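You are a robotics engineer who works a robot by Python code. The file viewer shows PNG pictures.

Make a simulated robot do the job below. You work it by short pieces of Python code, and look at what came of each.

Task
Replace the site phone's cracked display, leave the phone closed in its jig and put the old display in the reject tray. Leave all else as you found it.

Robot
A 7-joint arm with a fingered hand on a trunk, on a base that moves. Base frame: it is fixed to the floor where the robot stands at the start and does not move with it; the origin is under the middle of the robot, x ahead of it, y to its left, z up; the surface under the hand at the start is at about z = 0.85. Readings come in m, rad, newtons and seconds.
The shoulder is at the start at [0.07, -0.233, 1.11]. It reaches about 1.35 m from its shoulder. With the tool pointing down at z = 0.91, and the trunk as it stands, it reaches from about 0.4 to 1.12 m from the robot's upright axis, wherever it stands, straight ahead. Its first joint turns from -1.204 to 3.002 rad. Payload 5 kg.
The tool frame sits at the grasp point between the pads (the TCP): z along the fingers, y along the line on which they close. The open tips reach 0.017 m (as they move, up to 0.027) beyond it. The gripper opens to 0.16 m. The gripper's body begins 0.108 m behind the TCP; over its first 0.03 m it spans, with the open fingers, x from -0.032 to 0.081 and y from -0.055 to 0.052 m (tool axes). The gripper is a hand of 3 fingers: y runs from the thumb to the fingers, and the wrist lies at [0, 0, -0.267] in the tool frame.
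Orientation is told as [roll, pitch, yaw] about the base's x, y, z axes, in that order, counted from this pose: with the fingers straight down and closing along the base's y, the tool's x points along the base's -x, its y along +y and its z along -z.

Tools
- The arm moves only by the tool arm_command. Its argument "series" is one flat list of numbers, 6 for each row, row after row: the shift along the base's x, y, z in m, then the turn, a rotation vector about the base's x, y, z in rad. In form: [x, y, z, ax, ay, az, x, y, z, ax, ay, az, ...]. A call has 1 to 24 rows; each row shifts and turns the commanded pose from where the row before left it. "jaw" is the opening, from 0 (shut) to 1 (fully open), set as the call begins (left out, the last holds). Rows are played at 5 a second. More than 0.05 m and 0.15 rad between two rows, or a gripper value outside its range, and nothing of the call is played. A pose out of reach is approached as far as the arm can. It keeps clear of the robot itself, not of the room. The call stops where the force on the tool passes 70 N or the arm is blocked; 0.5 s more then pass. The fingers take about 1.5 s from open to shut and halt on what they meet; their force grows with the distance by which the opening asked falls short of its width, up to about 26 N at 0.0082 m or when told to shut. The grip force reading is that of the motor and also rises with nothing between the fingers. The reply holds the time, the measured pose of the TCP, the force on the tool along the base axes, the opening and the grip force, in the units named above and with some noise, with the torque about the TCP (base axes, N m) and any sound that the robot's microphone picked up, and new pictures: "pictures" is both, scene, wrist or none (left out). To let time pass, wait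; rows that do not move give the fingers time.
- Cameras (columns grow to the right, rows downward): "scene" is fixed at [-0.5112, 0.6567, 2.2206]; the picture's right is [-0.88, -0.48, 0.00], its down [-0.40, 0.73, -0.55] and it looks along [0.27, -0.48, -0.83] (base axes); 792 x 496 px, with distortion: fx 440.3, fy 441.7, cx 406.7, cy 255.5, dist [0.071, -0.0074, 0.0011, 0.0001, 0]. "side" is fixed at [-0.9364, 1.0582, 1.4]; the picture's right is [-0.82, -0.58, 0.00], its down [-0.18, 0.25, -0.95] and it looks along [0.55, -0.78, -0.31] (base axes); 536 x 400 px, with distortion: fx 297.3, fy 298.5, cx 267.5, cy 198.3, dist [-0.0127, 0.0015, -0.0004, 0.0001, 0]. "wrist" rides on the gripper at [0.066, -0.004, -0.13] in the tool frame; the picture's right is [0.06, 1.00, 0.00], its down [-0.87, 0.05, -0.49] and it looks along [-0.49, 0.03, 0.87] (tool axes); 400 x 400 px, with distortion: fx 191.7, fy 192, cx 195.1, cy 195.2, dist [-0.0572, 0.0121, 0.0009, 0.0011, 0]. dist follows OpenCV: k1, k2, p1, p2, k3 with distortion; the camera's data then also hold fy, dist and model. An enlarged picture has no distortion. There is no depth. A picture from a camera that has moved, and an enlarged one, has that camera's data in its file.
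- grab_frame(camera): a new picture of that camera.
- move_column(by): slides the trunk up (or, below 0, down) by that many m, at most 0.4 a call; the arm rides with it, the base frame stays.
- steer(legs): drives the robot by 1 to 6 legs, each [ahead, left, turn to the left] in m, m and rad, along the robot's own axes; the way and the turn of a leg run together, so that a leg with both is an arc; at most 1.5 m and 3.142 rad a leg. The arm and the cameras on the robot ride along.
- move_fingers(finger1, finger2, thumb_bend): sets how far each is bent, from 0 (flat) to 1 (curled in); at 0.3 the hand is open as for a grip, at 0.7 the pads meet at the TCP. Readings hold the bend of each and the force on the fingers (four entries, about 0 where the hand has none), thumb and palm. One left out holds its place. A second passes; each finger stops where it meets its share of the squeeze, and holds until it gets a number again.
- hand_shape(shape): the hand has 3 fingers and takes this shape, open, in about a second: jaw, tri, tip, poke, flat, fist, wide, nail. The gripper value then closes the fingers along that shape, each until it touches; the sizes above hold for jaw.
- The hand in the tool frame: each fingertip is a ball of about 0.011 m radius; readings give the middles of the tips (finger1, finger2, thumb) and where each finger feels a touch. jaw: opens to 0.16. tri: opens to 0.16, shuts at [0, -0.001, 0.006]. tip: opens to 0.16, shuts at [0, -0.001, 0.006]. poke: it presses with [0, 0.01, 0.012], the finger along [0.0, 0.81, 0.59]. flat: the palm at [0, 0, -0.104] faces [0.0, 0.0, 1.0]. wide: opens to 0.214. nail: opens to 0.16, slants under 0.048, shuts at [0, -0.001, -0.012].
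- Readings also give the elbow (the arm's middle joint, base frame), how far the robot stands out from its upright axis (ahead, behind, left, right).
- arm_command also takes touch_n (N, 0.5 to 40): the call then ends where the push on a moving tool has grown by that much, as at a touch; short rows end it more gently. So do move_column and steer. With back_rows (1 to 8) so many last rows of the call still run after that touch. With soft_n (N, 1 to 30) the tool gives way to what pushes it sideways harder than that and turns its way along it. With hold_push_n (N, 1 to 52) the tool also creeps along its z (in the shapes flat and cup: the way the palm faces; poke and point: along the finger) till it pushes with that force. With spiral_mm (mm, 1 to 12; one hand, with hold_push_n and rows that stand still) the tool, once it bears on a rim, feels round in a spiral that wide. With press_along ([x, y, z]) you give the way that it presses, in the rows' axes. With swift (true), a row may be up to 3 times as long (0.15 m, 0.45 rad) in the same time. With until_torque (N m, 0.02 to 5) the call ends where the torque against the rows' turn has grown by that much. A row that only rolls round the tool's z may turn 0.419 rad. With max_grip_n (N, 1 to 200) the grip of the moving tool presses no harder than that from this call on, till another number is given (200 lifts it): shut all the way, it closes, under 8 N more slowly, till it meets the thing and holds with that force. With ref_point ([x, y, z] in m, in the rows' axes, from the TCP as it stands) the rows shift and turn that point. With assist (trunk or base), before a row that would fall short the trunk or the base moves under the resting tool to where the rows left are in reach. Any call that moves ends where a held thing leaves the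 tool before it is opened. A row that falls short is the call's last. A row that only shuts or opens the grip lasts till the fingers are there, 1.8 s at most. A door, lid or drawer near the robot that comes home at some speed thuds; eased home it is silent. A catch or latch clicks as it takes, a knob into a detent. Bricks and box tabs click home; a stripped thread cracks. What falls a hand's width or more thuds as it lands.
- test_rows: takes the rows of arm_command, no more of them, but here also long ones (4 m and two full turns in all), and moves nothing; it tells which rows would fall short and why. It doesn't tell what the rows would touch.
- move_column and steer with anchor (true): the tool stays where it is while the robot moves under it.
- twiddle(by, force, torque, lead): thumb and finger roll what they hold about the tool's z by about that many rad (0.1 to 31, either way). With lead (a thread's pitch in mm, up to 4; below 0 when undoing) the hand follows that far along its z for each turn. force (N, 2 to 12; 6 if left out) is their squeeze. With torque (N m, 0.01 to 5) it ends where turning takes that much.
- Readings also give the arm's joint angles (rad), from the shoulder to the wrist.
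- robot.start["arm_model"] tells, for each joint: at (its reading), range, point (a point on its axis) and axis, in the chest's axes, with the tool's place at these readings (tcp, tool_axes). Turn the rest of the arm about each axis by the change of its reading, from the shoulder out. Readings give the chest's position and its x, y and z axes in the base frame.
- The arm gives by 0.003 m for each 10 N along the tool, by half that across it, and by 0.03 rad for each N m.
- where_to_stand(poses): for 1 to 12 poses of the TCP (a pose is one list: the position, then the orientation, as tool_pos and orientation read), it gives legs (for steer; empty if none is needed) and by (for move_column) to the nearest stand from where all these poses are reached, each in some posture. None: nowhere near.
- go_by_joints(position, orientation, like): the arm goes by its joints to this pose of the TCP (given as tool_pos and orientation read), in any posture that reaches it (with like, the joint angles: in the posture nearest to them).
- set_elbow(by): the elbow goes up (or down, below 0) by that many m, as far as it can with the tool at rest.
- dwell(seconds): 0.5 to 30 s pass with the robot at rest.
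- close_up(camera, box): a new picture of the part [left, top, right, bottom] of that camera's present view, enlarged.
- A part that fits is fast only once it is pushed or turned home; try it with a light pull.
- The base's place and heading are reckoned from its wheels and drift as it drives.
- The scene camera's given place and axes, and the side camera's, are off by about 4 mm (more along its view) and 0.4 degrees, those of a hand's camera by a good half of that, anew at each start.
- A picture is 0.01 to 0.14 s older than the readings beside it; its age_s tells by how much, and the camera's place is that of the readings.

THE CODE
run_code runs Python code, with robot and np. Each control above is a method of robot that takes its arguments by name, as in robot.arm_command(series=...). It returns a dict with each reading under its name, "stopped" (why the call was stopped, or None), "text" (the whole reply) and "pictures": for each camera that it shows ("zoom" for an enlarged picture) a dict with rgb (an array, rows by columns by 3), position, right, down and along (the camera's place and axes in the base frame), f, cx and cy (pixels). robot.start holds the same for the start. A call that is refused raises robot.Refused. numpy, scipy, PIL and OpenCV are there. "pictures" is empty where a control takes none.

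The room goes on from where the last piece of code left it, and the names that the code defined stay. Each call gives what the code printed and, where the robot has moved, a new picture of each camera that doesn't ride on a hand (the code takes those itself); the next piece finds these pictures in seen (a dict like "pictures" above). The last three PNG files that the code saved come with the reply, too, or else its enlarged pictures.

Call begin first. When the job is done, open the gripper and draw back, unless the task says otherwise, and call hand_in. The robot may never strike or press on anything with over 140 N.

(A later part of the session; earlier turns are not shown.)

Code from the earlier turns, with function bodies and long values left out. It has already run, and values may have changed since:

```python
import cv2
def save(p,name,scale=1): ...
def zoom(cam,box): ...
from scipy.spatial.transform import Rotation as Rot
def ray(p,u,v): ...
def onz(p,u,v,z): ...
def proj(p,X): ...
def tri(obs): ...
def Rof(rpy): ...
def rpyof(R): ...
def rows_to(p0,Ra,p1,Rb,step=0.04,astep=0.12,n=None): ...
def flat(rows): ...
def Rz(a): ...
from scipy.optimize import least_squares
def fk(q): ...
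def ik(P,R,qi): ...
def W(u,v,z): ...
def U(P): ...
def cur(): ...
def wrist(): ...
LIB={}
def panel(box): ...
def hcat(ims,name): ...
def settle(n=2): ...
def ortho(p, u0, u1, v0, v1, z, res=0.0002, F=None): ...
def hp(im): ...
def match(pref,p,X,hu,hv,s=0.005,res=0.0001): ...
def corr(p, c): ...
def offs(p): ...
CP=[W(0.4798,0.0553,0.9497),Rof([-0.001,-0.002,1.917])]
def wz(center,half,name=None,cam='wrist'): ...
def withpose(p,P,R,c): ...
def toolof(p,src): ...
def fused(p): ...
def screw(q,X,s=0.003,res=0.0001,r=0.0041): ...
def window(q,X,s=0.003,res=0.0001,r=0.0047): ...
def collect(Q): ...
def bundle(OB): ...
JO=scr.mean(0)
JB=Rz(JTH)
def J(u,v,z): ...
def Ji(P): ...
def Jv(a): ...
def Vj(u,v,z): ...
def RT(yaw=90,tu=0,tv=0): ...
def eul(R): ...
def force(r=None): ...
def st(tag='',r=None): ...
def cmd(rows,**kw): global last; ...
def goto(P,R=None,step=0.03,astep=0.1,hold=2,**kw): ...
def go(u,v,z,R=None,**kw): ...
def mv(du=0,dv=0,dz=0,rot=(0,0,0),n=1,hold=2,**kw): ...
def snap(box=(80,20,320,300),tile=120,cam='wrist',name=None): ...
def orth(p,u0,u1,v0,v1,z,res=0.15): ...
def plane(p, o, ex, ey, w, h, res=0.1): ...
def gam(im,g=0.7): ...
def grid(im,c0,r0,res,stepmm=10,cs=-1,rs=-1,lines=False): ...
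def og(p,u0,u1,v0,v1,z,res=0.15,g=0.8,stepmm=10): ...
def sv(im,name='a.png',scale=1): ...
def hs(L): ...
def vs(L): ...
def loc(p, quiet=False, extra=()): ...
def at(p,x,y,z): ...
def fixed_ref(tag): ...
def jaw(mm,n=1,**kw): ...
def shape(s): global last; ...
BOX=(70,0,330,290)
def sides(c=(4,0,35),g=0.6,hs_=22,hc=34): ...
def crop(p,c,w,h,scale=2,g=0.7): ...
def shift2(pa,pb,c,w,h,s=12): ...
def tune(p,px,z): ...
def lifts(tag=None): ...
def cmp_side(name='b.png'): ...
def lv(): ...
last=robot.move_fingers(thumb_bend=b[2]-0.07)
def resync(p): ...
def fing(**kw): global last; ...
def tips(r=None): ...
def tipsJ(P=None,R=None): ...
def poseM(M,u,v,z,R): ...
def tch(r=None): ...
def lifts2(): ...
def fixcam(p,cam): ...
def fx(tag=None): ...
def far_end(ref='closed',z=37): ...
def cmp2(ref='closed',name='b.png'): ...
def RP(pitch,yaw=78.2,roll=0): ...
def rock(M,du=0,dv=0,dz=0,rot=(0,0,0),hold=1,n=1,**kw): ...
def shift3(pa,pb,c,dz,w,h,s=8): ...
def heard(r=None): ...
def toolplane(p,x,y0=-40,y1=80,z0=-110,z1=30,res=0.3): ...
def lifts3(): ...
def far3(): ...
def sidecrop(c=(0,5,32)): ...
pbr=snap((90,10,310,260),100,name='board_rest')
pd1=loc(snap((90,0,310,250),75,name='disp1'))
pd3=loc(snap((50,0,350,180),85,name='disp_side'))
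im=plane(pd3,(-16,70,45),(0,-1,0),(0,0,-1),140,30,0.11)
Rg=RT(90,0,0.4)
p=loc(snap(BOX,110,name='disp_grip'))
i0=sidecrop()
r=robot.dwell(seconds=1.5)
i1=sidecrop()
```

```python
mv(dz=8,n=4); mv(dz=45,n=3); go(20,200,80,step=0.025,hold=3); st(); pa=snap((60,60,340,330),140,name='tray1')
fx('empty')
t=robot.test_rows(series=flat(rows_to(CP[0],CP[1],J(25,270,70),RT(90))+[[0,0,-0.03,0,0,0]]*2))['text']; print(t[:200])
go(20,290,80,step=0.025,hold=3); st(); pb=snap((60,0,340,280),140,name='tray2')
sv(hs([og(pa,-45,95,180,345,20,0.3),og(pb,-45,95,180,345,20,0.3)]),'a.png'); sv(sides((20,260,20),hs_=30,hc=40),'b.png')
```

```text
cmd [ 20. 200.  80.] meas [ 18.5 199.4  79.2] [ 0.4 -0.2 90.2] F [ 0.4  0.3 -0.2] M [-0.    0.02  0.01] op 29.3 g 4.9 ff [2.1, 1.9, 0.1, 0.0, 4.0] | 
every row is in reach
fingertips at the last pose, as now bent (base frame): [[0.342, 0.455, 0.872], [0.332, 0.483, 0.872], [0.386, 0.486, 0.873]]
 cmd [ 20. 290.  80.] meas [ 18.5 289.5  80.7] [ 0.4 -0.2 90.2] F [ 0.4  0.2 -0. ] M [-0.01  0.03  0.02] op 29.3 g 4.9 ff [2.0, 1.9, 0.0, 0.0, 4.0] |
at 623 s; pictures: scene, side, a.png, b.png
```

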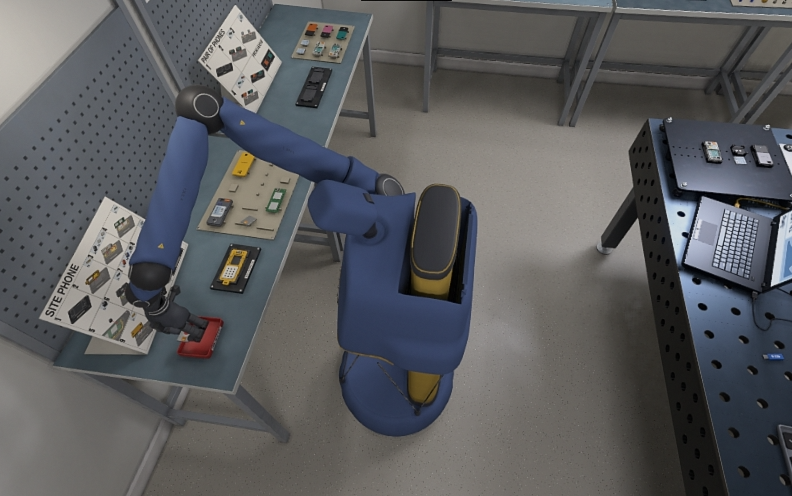

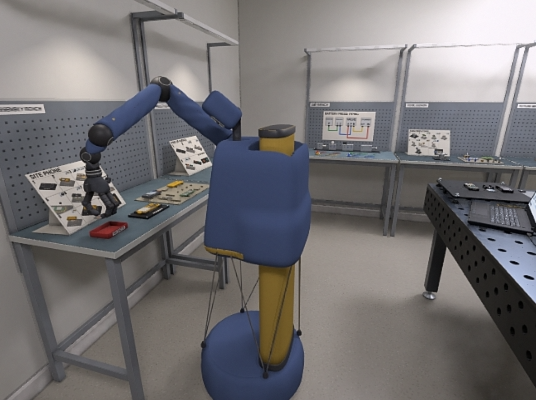

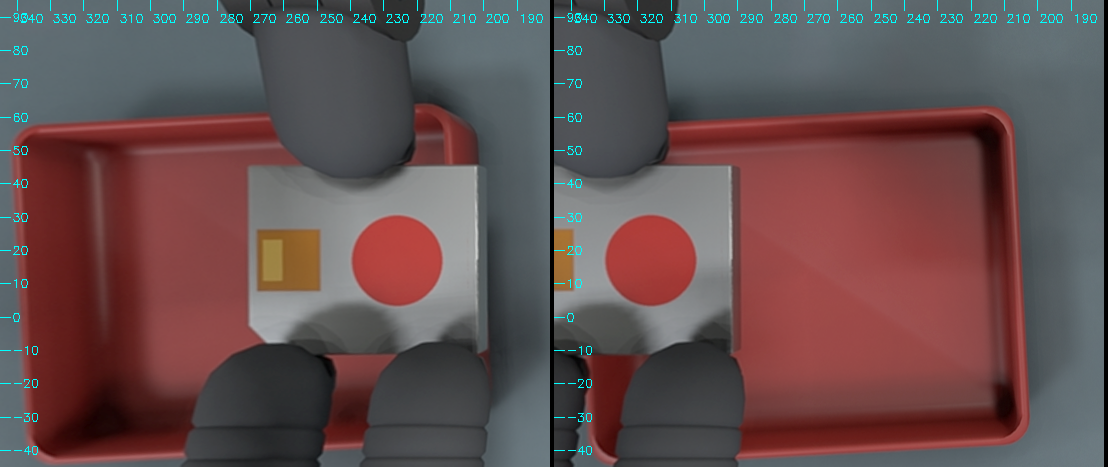

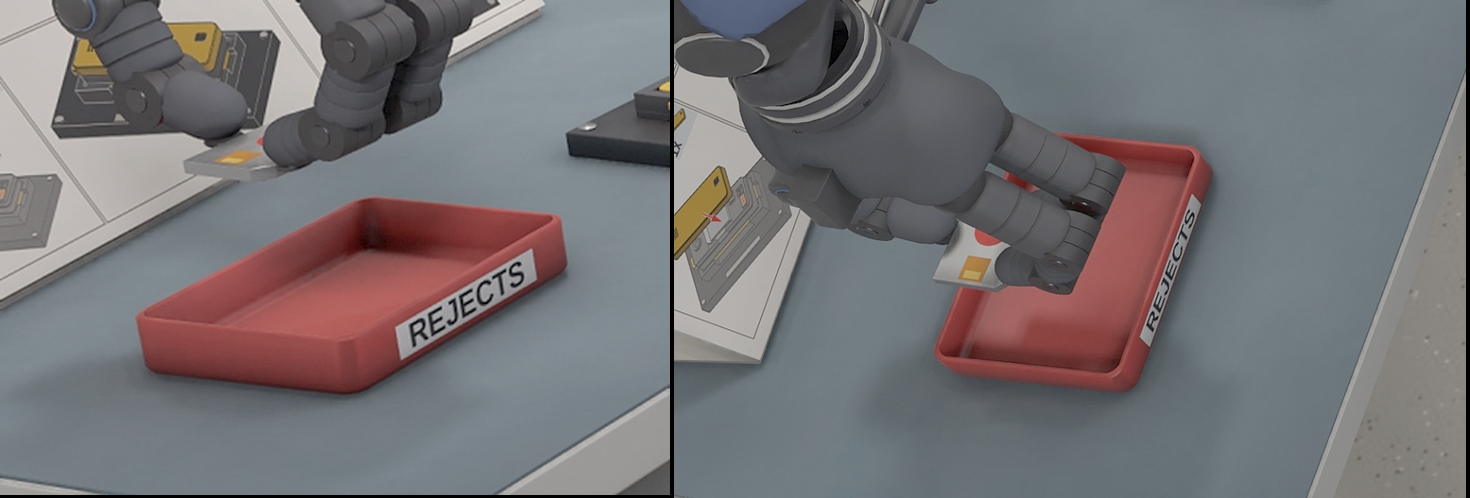

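```python
Rg=RT(2.9)
t=robot.test_rows(series=flat(rows_to(CP[0],CP[1],J(10,271,70),Rg)+[[0,0,-0.032,0,0,0]]*2))['text']; print(t[:200])
if t.startswith('every'):
    go(11,271,70,Rg); go(11,271,28,Rg,step=0.01,hold=3); st()
    p=snap((20,60,380,330),150); sv(gam(p['rgb'],0.8),'a.png',0.8); sv(sides((10,270,20),hs_=26,hc=36),'b.png')
```

```text
every row is in reach
fingertips at the last pose, as now bent (base frame): [[0.324, 0.491, 0.868], [0.351, 0.502, 0.868], [0.357, 0.448, 0.869]]
 cmd [ 11. 271.  28.] meas [ 11.2 270.8  30. ] [-0.2  0.4  2.7] F [ 0.3 -0.2 -0.1] M [0.   0.   0.01] op 29.3 g 4.7 ff [2.0, 2.0, 0.1, 0.0, 3.9] |
at 628 s; pictures: scene, side, a.png, b.png
```

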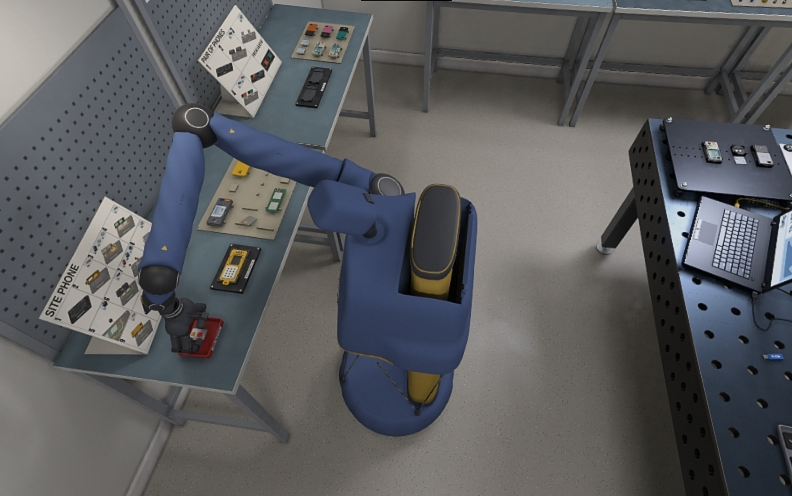

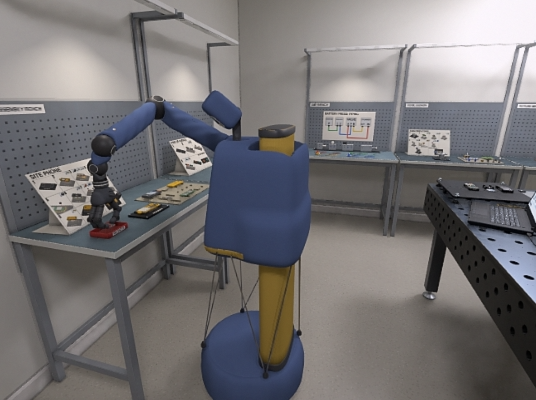

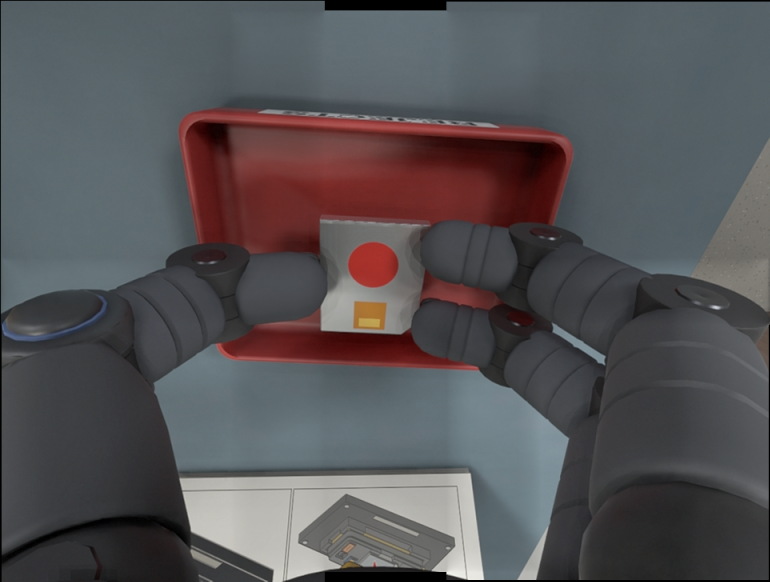

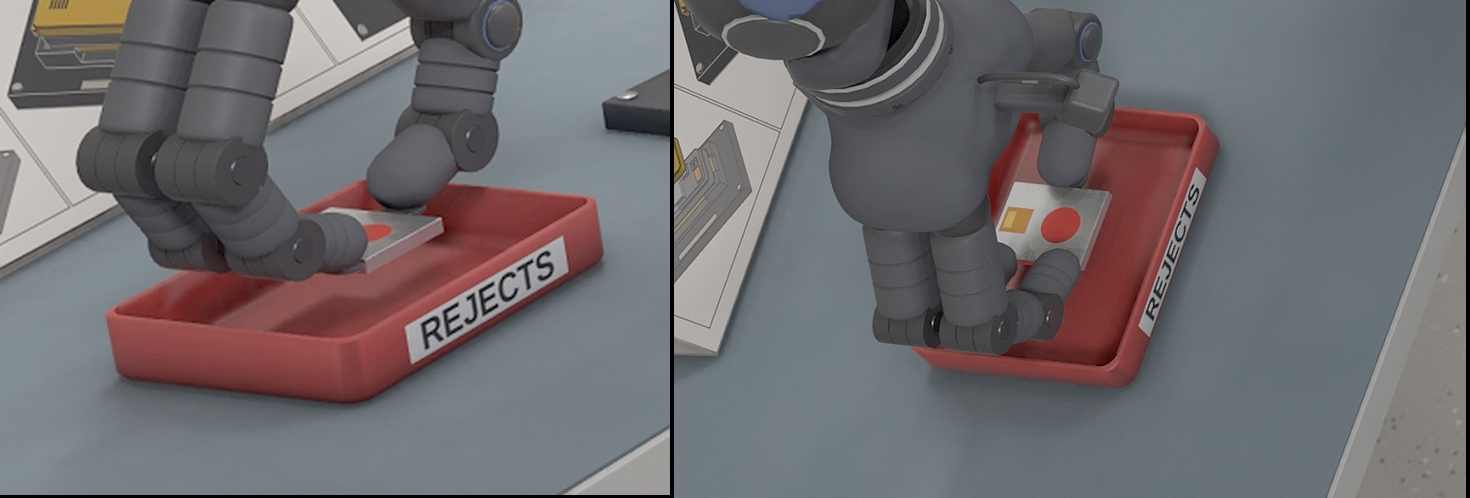

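```python
mv(dz=-16,n=8,hold=0,touch_n=1.2); st()
if not last['stopped']: mv(dz=-9,n=12,hold=0,touch_n=1.2)
settle(2); st('touch'); print(tch())
sv(sides((10,270,20),hs_=26,hc=36),'b.png')
```

```text
cmd [ 11. 271.  12.] meas [ 10.9 271.6  12.9] [-0.2  0.4  2.7] F [ 0.6  0.4 -0.2] M [-0.04 -0.01  0.01] op 29.3 g 5.0 ff [2.0, 1.8, 0.1, 0.1, 3.9] | 
touch cmd [ 10.4 270.4   9.5] meas [ 10.4 270.4   9.5] [-0.2  0.4  2.7] F [0.  0.4 0.6] M [0.   0.03 0.02] op 28.5 g 4.9 ff [1.6, 2.1, 0.2, 0.0, 4.2] | 
[[-4.3, 287.6, 11.8], [22.9, 289.0, 10.9], [11.3, 250.0, 10.3]]
at 633 s; pictures: scene, side, b.png
```

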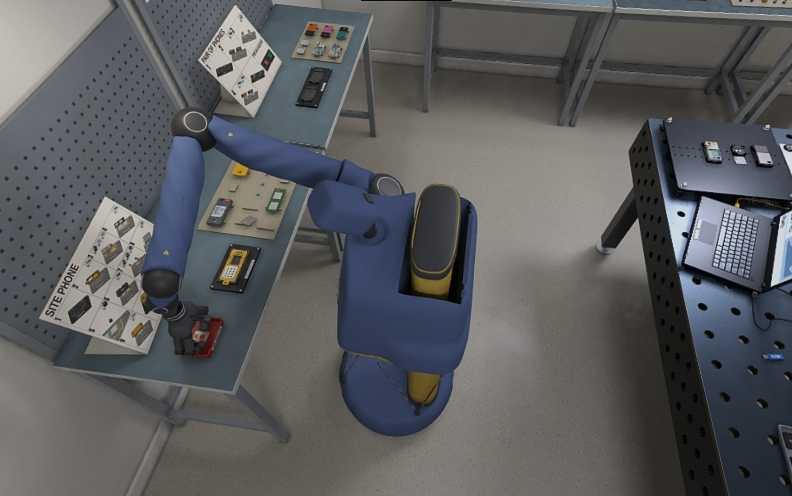

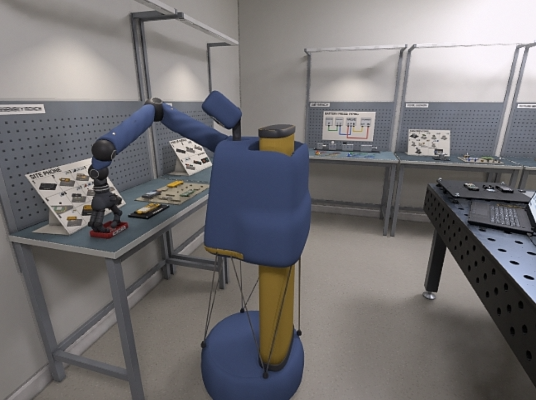

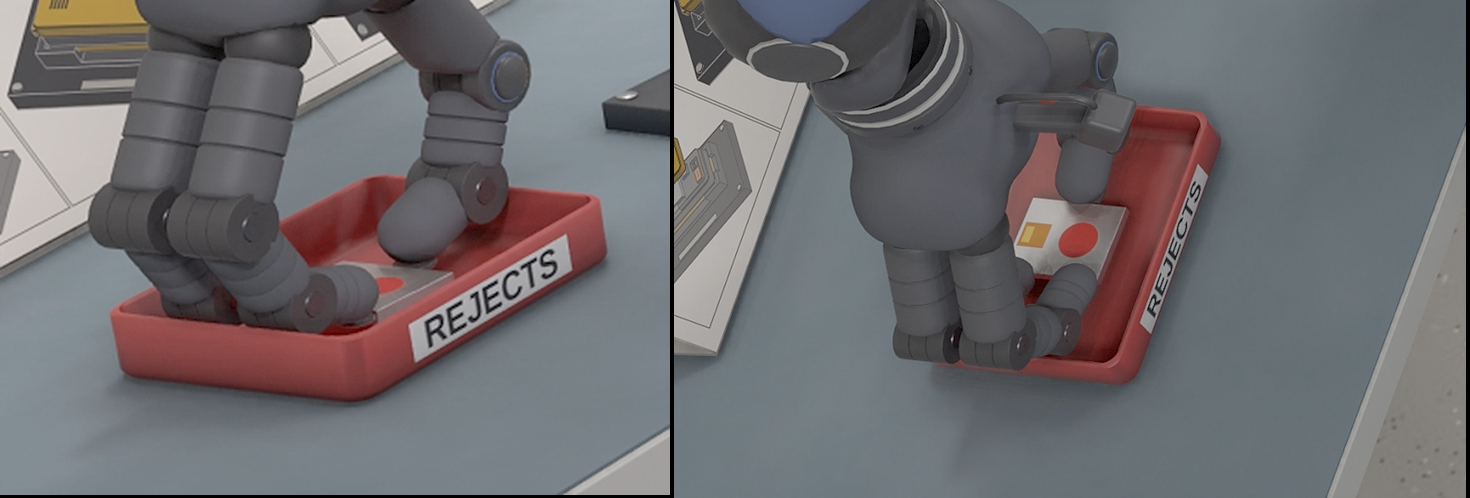

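```python
mv(dz=2.5); jaw(33.5,n=4); st('open'); print(tch()); mv(dz=10,n=3); st(); mv(dz=50,n=3); jaw(100)
im=sides((10,270,20),hs_=26,hc=36)
go(10,150,100,RT(60)); go(4,30,70,RT(90),hold=3); pe1=loc(snap((90,0,310,250),75,name='empty1'))
go(26,-150,65,RT(90),hold=3); ps1=snap((90,0,310,250),75,name='spare1'); fx('empty')
go(26,-215,60,RT(90),hold=3); ps2=snap((90,0,310,250),75,name='spare2')
sv(im,'b.png'); sv(vs([og(pe1,-35,45,-70,20,24.7,0.11),hs([og(ps1,-10,65,-240,-165,20,0.15),og(ps2,-10,65,-240,-165,20,0.15)])]),'a.png')
```

```text
open cmd [ 10.4 270.4  12. ] meas [ 11.8 269.2  11.8] [-0.2  0.4  2.7] F [0.2 0.  0.3] M [ 0.    0.01 -0.03] op 32.7 g 0.1 ff [0.9, 0.5, 0.1, 0.1, 2.0] | 
[[-5.1, 327.4, 24.8], [24.5, 329.6, 25.0], [15.1, 204.6, 24.5]]
 cmd [ 10.4 270.4  22. ] meas [ 11.  270.5  21.6] [-0.1  0.4  2.7] F [-0.1  0.6  0.7] M [ 0.03  0.01 -0.04] op 34.6 g 0.1 ff [0.0, 0.1, 0.0, 0.1, 0.0] | 
loc [3, 4, 5, 7, 8] rms mm 0.05 tool [ 4.29 29.94 68.95] [ 0.03  0.12 89.94] cmd [ 4. 30. 70.] [ 0.  0. 90.]
at 647 s; pictures: scene, side, b.png, a.png
```

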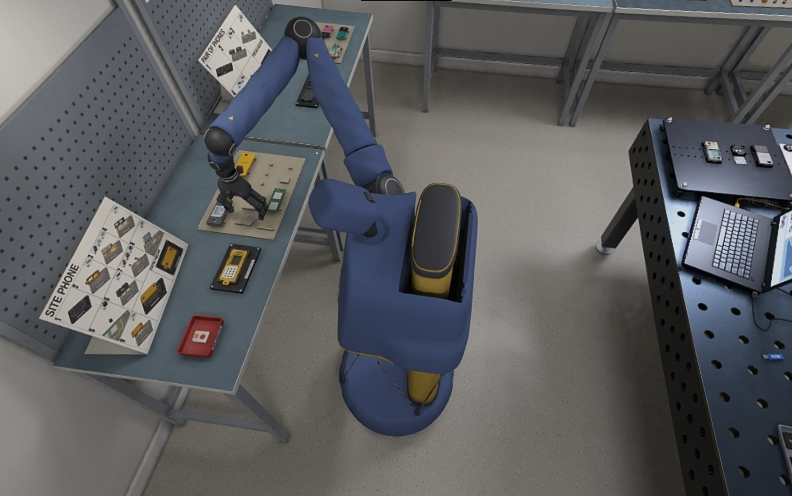

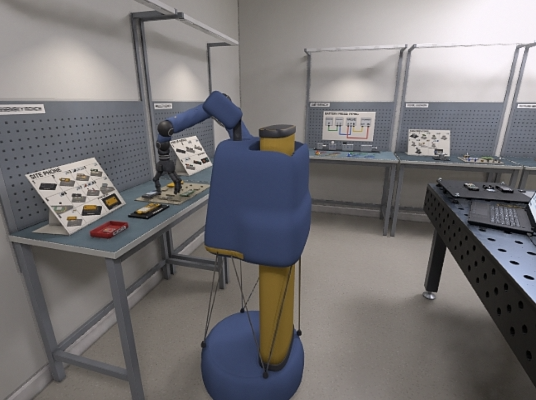

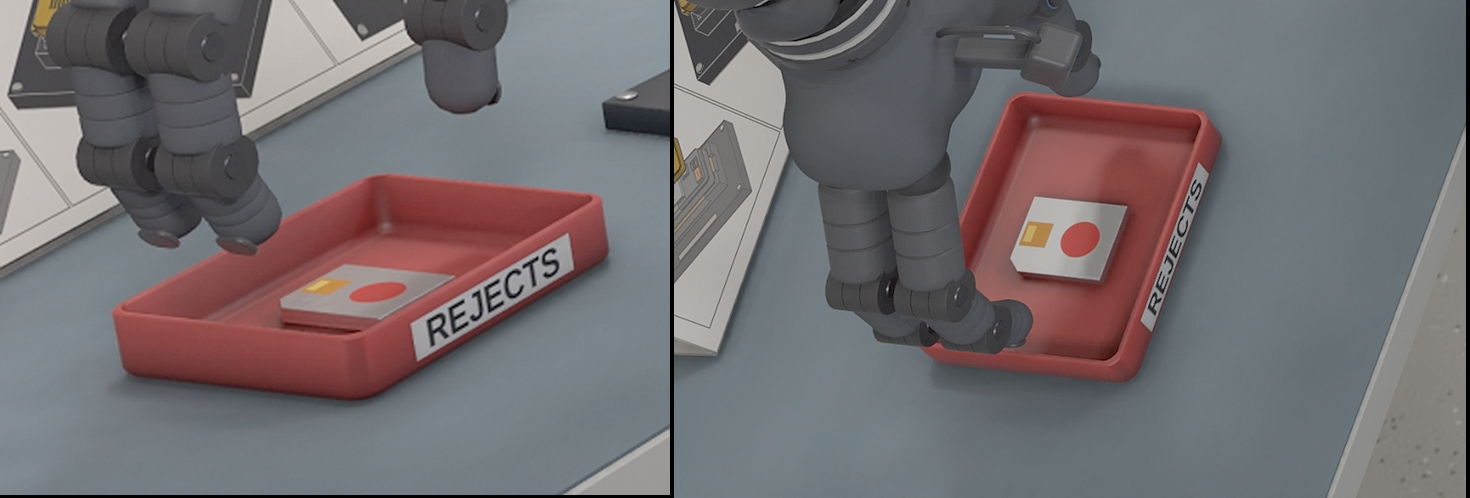

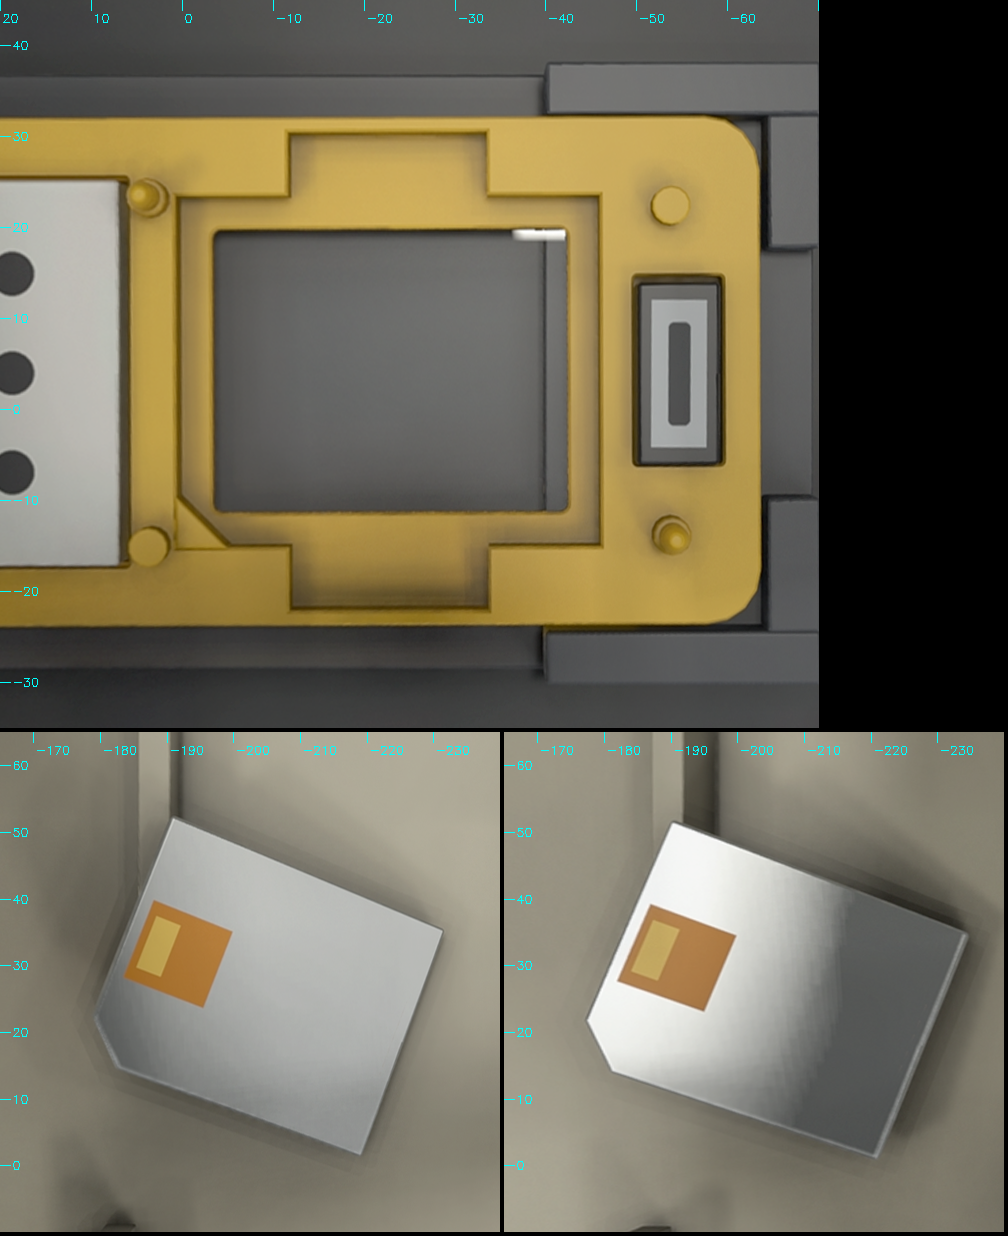

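```python
go(26,-205,90,RT(45)); jaw(160); go(36,-205,70,RT(-10,0,-30),hold=3); st(); print(last['joint angles']); ps3=snap((110,20,290,200),70,name='spare3')
go(26,-205,90,RT(45)); go(26,-205,90,RT(120)); go(26,-205,65,RT(160),hold=3); st(); ps4=snap((110,40,290,220),70,name='spare4')
sv(hs([og(ps3,-20,65,-240,-165,20,0.125,stepmm=5),og(ps4,-20,65,-240,-165,20,0.125,stepmm=5)]),'a.png')
sv(gam(ps3['rgb'][::-1,::-1],0.8),'b.png',0.7)
```

```text
cmd [  36. -205.   70.] meas [  36.3 -205.4   70.1] [  5.8 -29.4 -11.7] F [ 0.5  0.2 -0.2] M [0.   0.   0.02] op 159.0 g 0.0 ff [0.1, 0.1, 0.0, 0.1, 0.1] | 
[2.396, 0.85, -2.185, 2.515, -1.189, -0.185, 1.751]
 cmd [  26. -205.   65.] meas [  25.9 -205.1   64.8] [  0.1  -0.2 160. ] F [-0.2 -0.1 -0.3] M [-0.06  0.02  0.03] op 159.0 g 0.1 ff [0.0, 0.1, 0.0, 0.0, 0.1] |
at 661 s; pictures: scene, side, a.png, b.png
```

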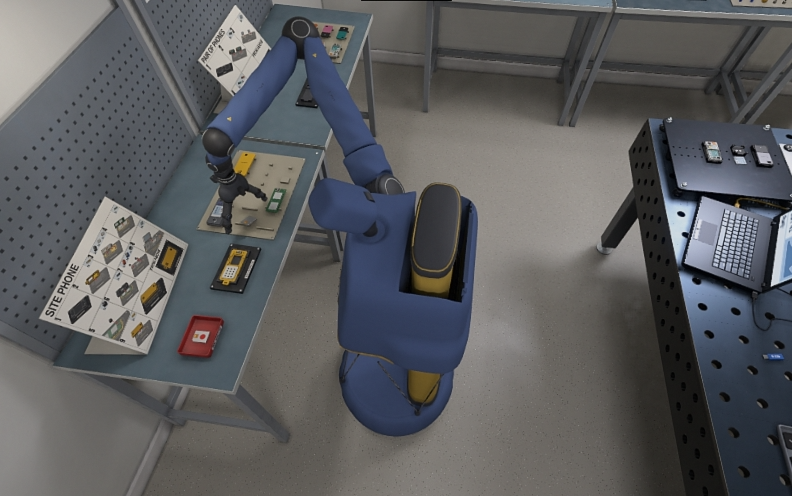

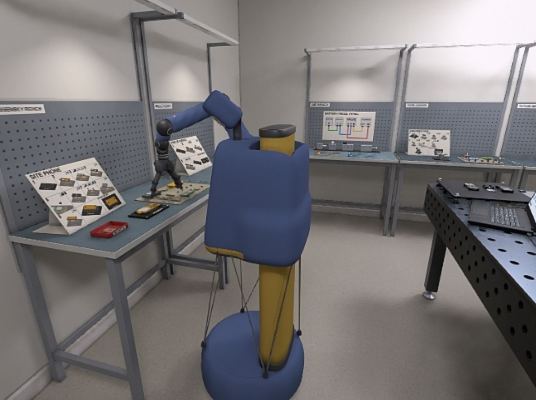

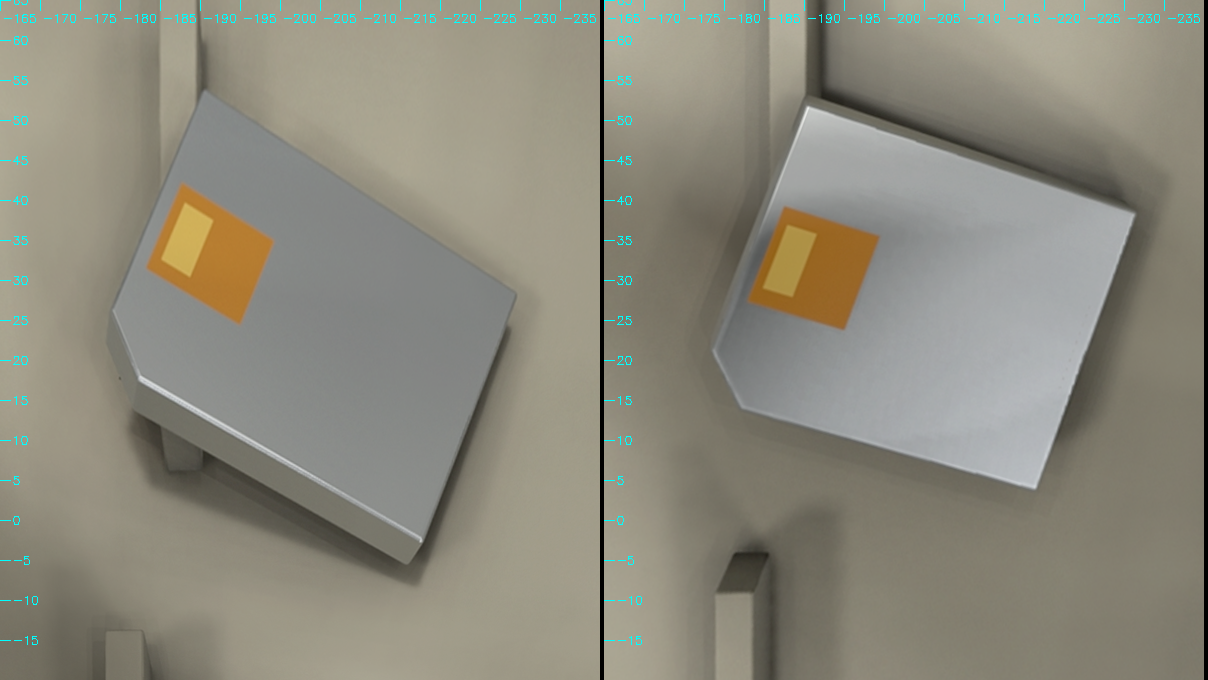

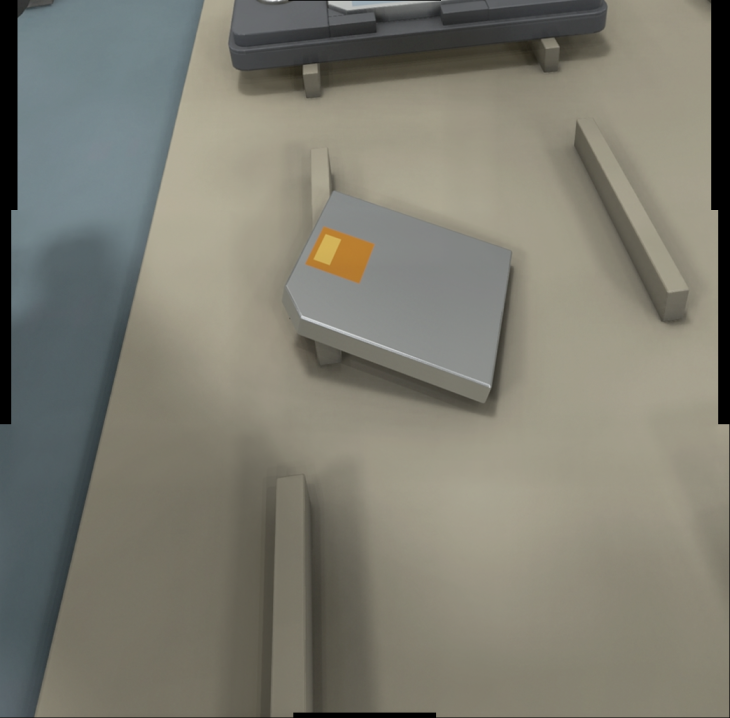

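```python
DM=np.array([(18.8,22.8),(18.8,-22.8),(-18.8,-22.8),(-18.8,17.1),(-13.1,22.8),(6.1,21.1),(6.1,8.5),(-6.1,8.5),(-6.1,21.1)]); DM=np.c_[DM,np.zeros(9)]
obs=[(ps3,0.125,0,0,[(205,90),(517,294),(422,541),(139,376),(113,310),(183,183),(274,241),(241,324),(146,269)]),
(ps4,0.125,0,0,[(204,107),(531,213),(432,489),(139,407),(110,351),(180,207),(275,236),(241,329),(143,301)]),
(ps1,0.15,0,732,[(174,818),(443,931),(361,1155),(119,1066),(95,1018),(153,900),(232,932),(203,1007),(124,975)]),
(ps2,0.15,0,732,[(169,823),(461,934),(371,1156),(108,1071),(83,1020),(146,904),(232,936),(200,1011),(113,981)])]
PX=[proj(p,[J(65-(y-oy)*rs,-165-(x-ox)*rs,20) for x,y in L]) for p,rs,ox,oy,L in obs]
def resd(x):
    R=Rot.from_rotvec(x[3:6]).as_matrix(); X=DM@R.T+x[:3]; out=[]
    for i,o in enumerate(obs):
        d=x[6+3*i:9+3*i]; out.append(((proj(o[0],[J(*(q+d)) for q in X])-PX[i])/o[0]['f']*180/0.15).ravel()); out.append(d/0.5)
    return np.concatenate(out)
s=least_squares(resd,np.r_[27,-205,15,0.3,0,-0.35,np.zeros(12)]); SPc=s.x[:3]; SPR=Rot.from_rotvec(s.x[3:6]).as_matrix()
print(np.sqrt(np.mean(s.fun**2))*0.15,SPc,np.degrees(Rot.from_matrix(SPR).as_euler('xyz')),SPR[:,2],s.x[6:].reshape(4,3))
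print((DM[:5]@SPR.T+SPc).round(1)); print(((DM[:5]-[0,0,5])@SPR.T+SPc).round(1))
# check hand clearance for the grip square to the display
def handpts(op):
    h=op/2; L={}
    for nm,x in [('f1',15),('f2',-15)]:
        L[nm+' nail']=((x,h+8,-1.2),0.5); L[nm+' nailc']=((x+5,h+4.3,-1),0.5); L[nm+' ball']=((x,h+10,-11.8),10); L[nm+' kn']=((x,h+36,-21),11)
    L['th nail']=((0,-h-9,-1.2),0.5); L['th nailc']=((5,-h-4.3,-1),0.5); L['th ball']=((0,-h-11.5,-13.1),11.5); L['th kn']=((0,-h-36,-20),13)
    return L
Rg=JB@SPR@Rof([0,0,np.pi/2]); Pg=J(*(SPc+SPR@np.array([0,-2,-2.8])))
for k,(c,r) in handpts(37).items():
    q=Ji(Pg+Rg@np.array(c)/1000); print(k,q.round(1),'bottom',round(q[2]-r,1))
sv(crop(LIB['sd_closed'],(0,30,30),40,40,1),'b.png')
```

```text
0.10655707084000353 [  26.3258 -204.686    16.6333] [ 13.3164   4.8839 -20.6071] [-0.0035 -0.2447  0.9696] [[ 0.8191 -0.1205  0.6744]
 [-0.2807  0.0525 -0.3423]
 [ 0.013  -0.5082  0.1878]
 [-0.5514  0.5762 -0.5199]]
[[  52.1 -190.7   20.3]
 [  35.6 -231.9    9.8]
 [   0.6 -218.7   13. ]
 [  15.  -182.6   22.2]
 [  22.3 -179.5   23. ]]
[[  52.1 -189.4   15.4]
 [  35.6 -230.7    5. ]
 [   0.6 -217.5    8.2]
 [  15.  -181.4   17.3]
 [  22.4 -178.3   18.1]]
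f1 nail [  -4.5 -210.4   13.4] bottom 12.9
f1 nailc [  -2.9 -216.1   11.8] bottom 11.3
f1 ball [  -6.4 -212.3   23.9] bottom 13.9
f1 kn [ -30.7 -205.4   35. ] bottom 24.0
f2 nail [   6.3 -183.3   20.3] bottom 19.8
f2 nailc [   8.  -189.    18.7] bottom 18.2
f2 ball [   4.4 -185.1   30.8] bottom 20.8
f2 kn [ -19.9 -178.3   41.9] bottom 30.9
th nail [  51.3 -215.7   12.3] bottom 11.8
th nailc [  45.1 -218.6   11.3] bottom 10.8
th ball [  53.5 -219.5   23.6] bottom 12.1
th kn [  76.4 -229.8   28.2] bottom 15.2
at 661 s; pictures: b.png
```

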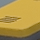

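```python
from scipy.ndimage import map_coordinates, gaussian_filter
def poly(P,closed=True): 
    P=[np.array(q,float) for q in P]; return [(P[i],P[(i+1)%len(P)]) for i in range(len(P) if closed else len(P)-1)]
def rect(u0,u1,v0,v1,z=0): return poly([(u0,v0,z),(u1,v0,z),(u1,v1,z),(u0,v1,z)])
def circ(u,v,r,z=0,n=16): return poly([(u+r*np.cos(a),v+r*np.sin(a),z) for a in np.arange(n)*2*np.pi/n])
def JW(X): return JO+np.atleast_2d(X)@JB.T/1000
def edgefit(p,segs,c0,Rq,search=(1.5,0.7,0.35),prior=(3,3,3,3,3,3),mask=None,draw=None,ds=0.8,minG=2.0):
    # c0: origin (jig mm), Rq: orientation in jig axes; prior: sigmas in mm and deg
    im=gaussian_filter(p['rgb'].astype(np.float32),(0.8,0.8,0)); S=[];Tn=[]
    for a,b in segs:
        L=np.linalg.norm(b-a); n=max(1,int(L/ds)); m=min(0.8/L,0.4)
        for t in np.linspace(m,1-m,n): S.append(a+(b-a)*t); Tn.append((b-a)/L)
    S=np.array(S);Tn=np.array(Tn); x=np.zeros(6); c0=np.array(c0,float)
    def pose(x): return c0+x[:3],Rot.from_rotvec(np.radians(x[3:])).as_matrix()@Rq
    k=p['f']/np.linalg.norm(J(*c0)-p['position'])/1000
    for sr in search:
        c,R=pose(x); a=proj(p,JW(S@R.T+c)); t=proj(p,JW((S+Tn*0.1)@R.T+c))-a; t/=np.linalg.norm(t,axis=1)[:,None]; nn=np.c_[-t[:,1],t[:,0]]
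        o=np.arange(-sr*k-1,sr*k+1.01,0.25); G=a[:,None,:]+o[None,:,None]*nn[:,None,:]
        pr=np.stack([map_coordinates(im[...,ch],[G[...,1],G[...,0]],order=1,mode='nearest') for ch in range(3)],-1)
        g=np.linalg.norm(pr[:,4:]-pr[:,:-4],axis=2); oo=o[2:-2]; j=g.argmax(1); gm=g.max(1)
        ok=(gm>minG)&(j>0)&(j<len(oo)-1)&(a.min(1)>12)&(a[:,0]<im.shape[1]-12)&(a[:,1]<im.shape[0]-12)
        if mask is not None: ok&=mask(a,pr)
        e=a+oo[j][:,None]*nn
        def res(x):
            c,R=pose(x); return np.r_[np.sum((proj(p,JW(S[ok]@R.T+c))-e[ok])*nn[ok],1)/k/0.15,x/np.array(prior)*3]
        s=least_squares(res,x,loss='cauchy'); x=s.x
    c,R=pose(x); r=s.fun[:-6]*0.15
    info='n %d/%d inl %d med %.3f'%(ok.sum(),len(S),(abs(r)<0.2).sum(),np.median(abs(r)))
    if draw:
        out=gam(p['rgb'],0.8).copy(); a=proj(p,JW(S@R.T+c))
        for q,o_ in zip(a,ok): cv2.circle(out,(int(round(q[0])),int(round(q[1]))),0,(255,0,255) if o_ else (0,255,255),-1)
        x0,y0=np.maximum(a.min(0)-40,0).astype(int); x1,y1=(a.max(0)+40).astype(int); sv(out[y0:y1,x0:x1],draw,1.6)
    return c,R,info
def deg(R): return np.degrees(Rot.from_matrix(R).as_euler('xyz')).round(2)
def notfinger(a,pr):
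    # drop profiles that hold dark, colourless finger pixels
    return ~((pr.max(2)<95)&(pr.max(2)-pr.min(2)<16)).any(1)
DSEG=poly(DM[:5])+poly(DM[5:])+rect(-4.1,4.1,15.9,19.8)
for nm in ['disp1','disp2','disp_pre','disp_grip']:
    c,R,i=edgefit(LIB[nm],DSEG,(3.9,-23.1,26.7),np.eye(3),prior=(3,3,3,1,1,3)); print(nm,c.round(2),deg(R),i)
jaw(38,n=6); Pg=SPc+SPR@np.array([0,-2,-3.4]); nrm=SPR[:,2]
go(26,-205,80,RT(100)); goto(J(*(Pg+nrm*40)),Rg); goto(J(*(Pg+nrm*12)),Rg,step=0.008,hold=3); st()
p=snap((110,80,290,260),70,name='spare5'); c,R,i=edgefit(p,DSEG,SPc,SPR,prior=(3,3,3,1,1,2),draw='a.png'); print(c.round(2),deg(R),i)
def intool(p,c,R):
    Rt=JB.T@p['R']; return (Rt.T@(c-Ji(p['P']))).round(2),deg(Rt.T@R@Rof([0,0,np.pi/2]))
print(intool(p,c,R))
```

```text
disp1 [  3.89 -22.96  25.28] [ 0.49 -0.03  0.34] n 290/290 inl 285 med 0.048
disp2 [  3.89 -22.73  25.83] [ 0.58 -0.24  0.26] n 290/290 inl 277 med 0.048
disp_pre [  3.95 -23.73  27.93] [-0.83 -0.95  0.33] n 290/290 inl 284 med 0.069
disp_grip [  4.7  -23.63  27.76] [-0.57 -1.27  0.05] n 242/290 inl 232 med 0.075
 cmd [  25.6 -208.6   24.5] meas [  24.4 -209.3   25.2] [  5.2 -13.3  68.2] F [ 0.2  0.2 -0.3] M [-0.   -0.01  0.  ] op 38.1 g 0.0 ff [0.1, 0.0, 0.0, 0.1, 0.1] | 
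[  26.68 -203.59   16.57] [ 13.3    4.84 -20.67] n 287/290 inl 275 med 0.044
(array([-3.76, -0.05,  9.21]), array([0.16, 0.04, 0.01]))
at 671 s; pictures: scene, side, a.png
```

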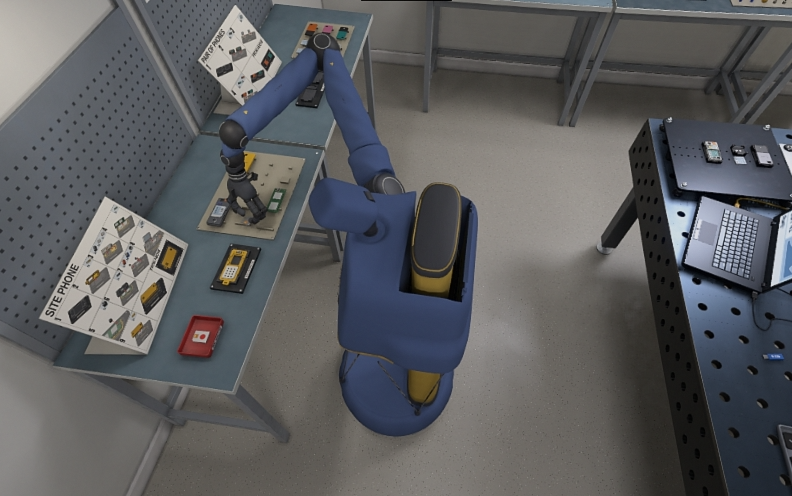

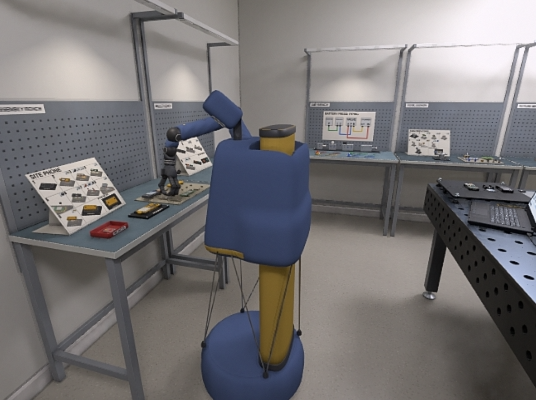

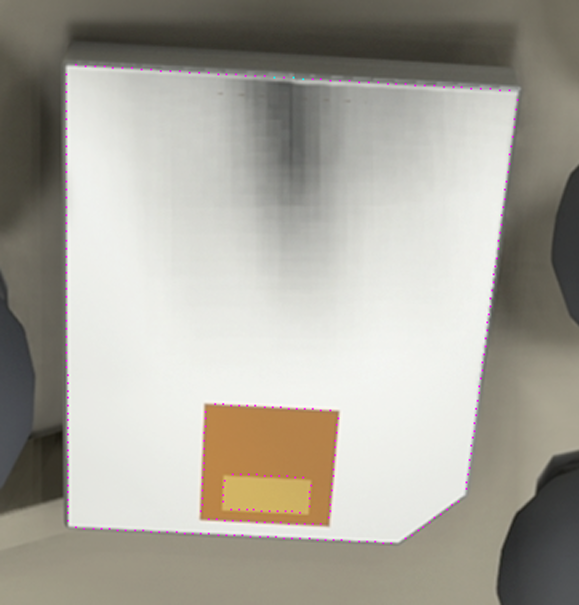

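```python
d=SPR@np.array([0,1.7,-12.6]); mv(*d,n=4,hold=3); st(); print(tch())
p=snap((110,80,290,260),70,name='spare6'); c,R,i=edgefit(p,DSEG,SPc,SPR,prior=(3,3,0.3,0.3,0.3,2),mask=notfinger,draw='a.png'); print(c.round(2),deg(R),i); print(intool(p,c,R))
sv(sides((26,-205,20),hs_=16,hc=26),'b.png')
```

```text
cmd [  26.2 -204.    12.7] meas [  25.8 -203.8   12.6] [  5.1 -13.3  68.2] F [ 0.1 -0.  -0.4] M [ 0.01 -0.01 -0.04] op 38.1 g 0.0 ff [0.0, 0.0, 0.0, 0.1, 0.0] | 
None
[  26.52 -203.31   16.67] [ 13.28   4.87 -20.81] n 160/290 inl 149 med 0.085
(array([-1.91,  0.35, -3.57]), array([0.12, 0.06, 0.14]))
at 673 s; pictures: scene, side, a.png, b.png
```

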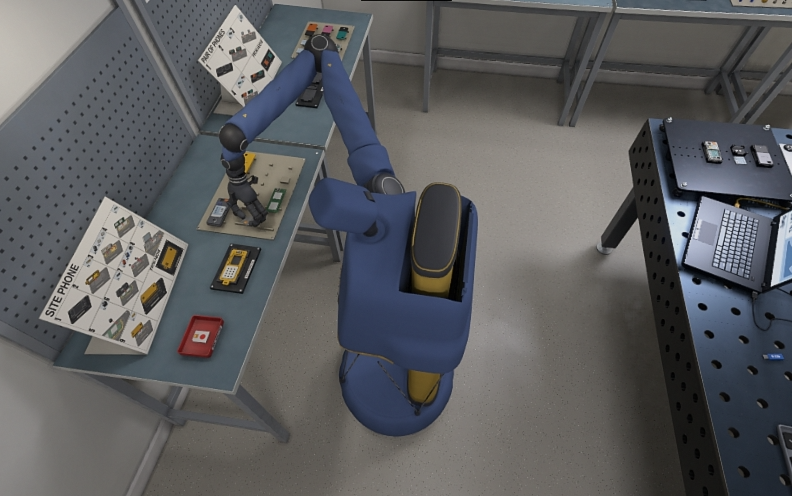

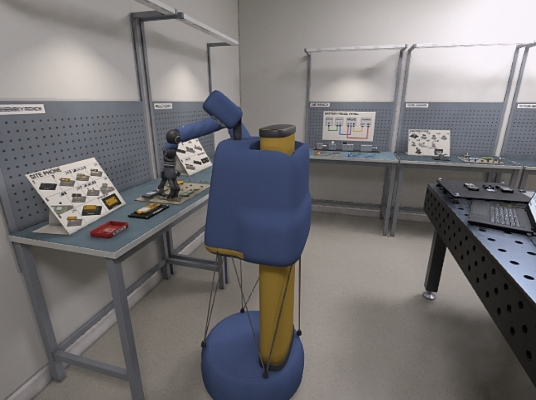

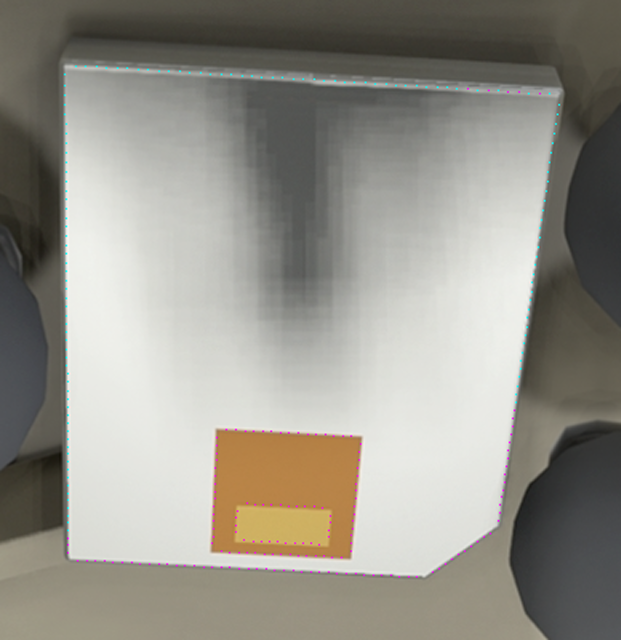

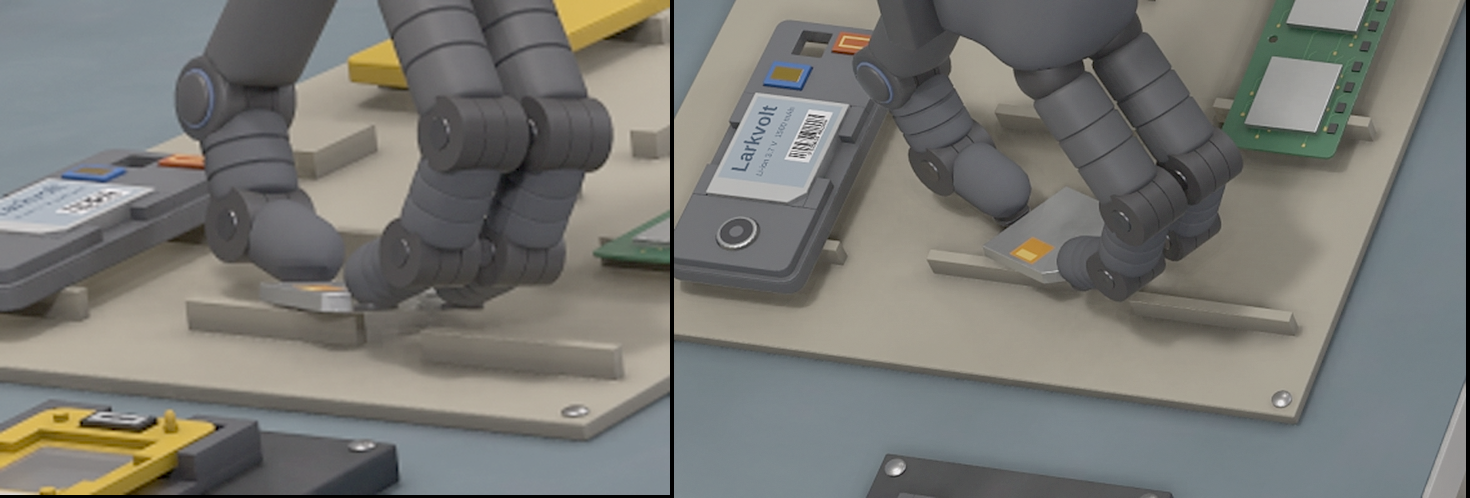

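```python
jaw(33,n=2); jaw(0,n=10,max_grip_n=5); settle(2); st('grip'); print((np.array([t if t else [np.nan]*3 for t in last['touch']])*1000).round(1).tolist(),tips().round(1).tolist())
if min(last['finger forces'][0],last['finger forces'][1])>0.8 and last['opening']>0.026:
    mv(*(nrm*12),n=6,hold=2); st(); mv(dz=35,n=3); goto(J(20,-150,70),RT(90,0,0.4),hold=3); st()
p=snap((110,80,290,260),70,name='spare7'); Rt=JB.T@p['R']; c0=Ji(p['P'])+Rt@np.array([-1.9,0.3,-3.5])
c,R,i=edgefit(p,DSEG,c0,Rt@Rof([0,0,np.pi/2]).T,prior=(3,3,3,3,3,3),draw='a.png'); print(i,intool(p,c,R))
q=LIB['disp_grip']; c,R,i=edgefit(q,DSEG,(4.7,-23.6,27),np.eye(3),prior=(3,3,3,3,3,3)); print('old',i,intool(q,c,R))
sv(sides((20,-150,70),hs_=16,hc=26),'b.png')
```

```text
grip cmd [  26.2 -204.    12.7] meas [  26.  -203.9   13. ] [  5.2 -13.2  68.2] F [ 0.8 -0.5  1.3] M [0.03 0.01 0.02] op 30.5 g 4.6 ff [1.7, 2.1, 0.0, 0.0, 4.3] | 
[[17.4, 19.4, -2.8], [-13.3, 19.0, -3.1], [1.4, -19.0, -2.5]] [[15.3, 24.8, -12.2], [-15.2, 25.4, -11.7], [0.4, -26.6, -13.3]]
 cmd [  26.2 -206.9   24.3] meas [  25.6 -207.4   24.3] [  5.2 -13.2  68.2] F [-0.  -0.3  0.1] M [ 0.08 -0.01  0.01] op 30.0 g 4.6 ff [2.1, 1.9, 0.0, 0.1, 4.0] | 
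 cmd [  20. -150.   70.] meas [  20.  -151.    68.8] [ 0.4  0.  89.8] F [ 0.3 -0.1 -0.1] M [-0.01 -0.01  0.03] op 29.5 g 5.0 ff [2.1, 1.9, 0.0, 0.0, 4.0] | 
n 235/290 inl 226 med 0.048 (array([-1.09,  1.12, -5.03]), array([ 2.77,  1.84, -0.03]))
old n 242/290 inl 231 med 0.033 (array([-2.15, -0.03, -4.03]), array([1.65, 0.85, 0.14]))
at 682 s; pictures: scene, side, a.png, b.png
```

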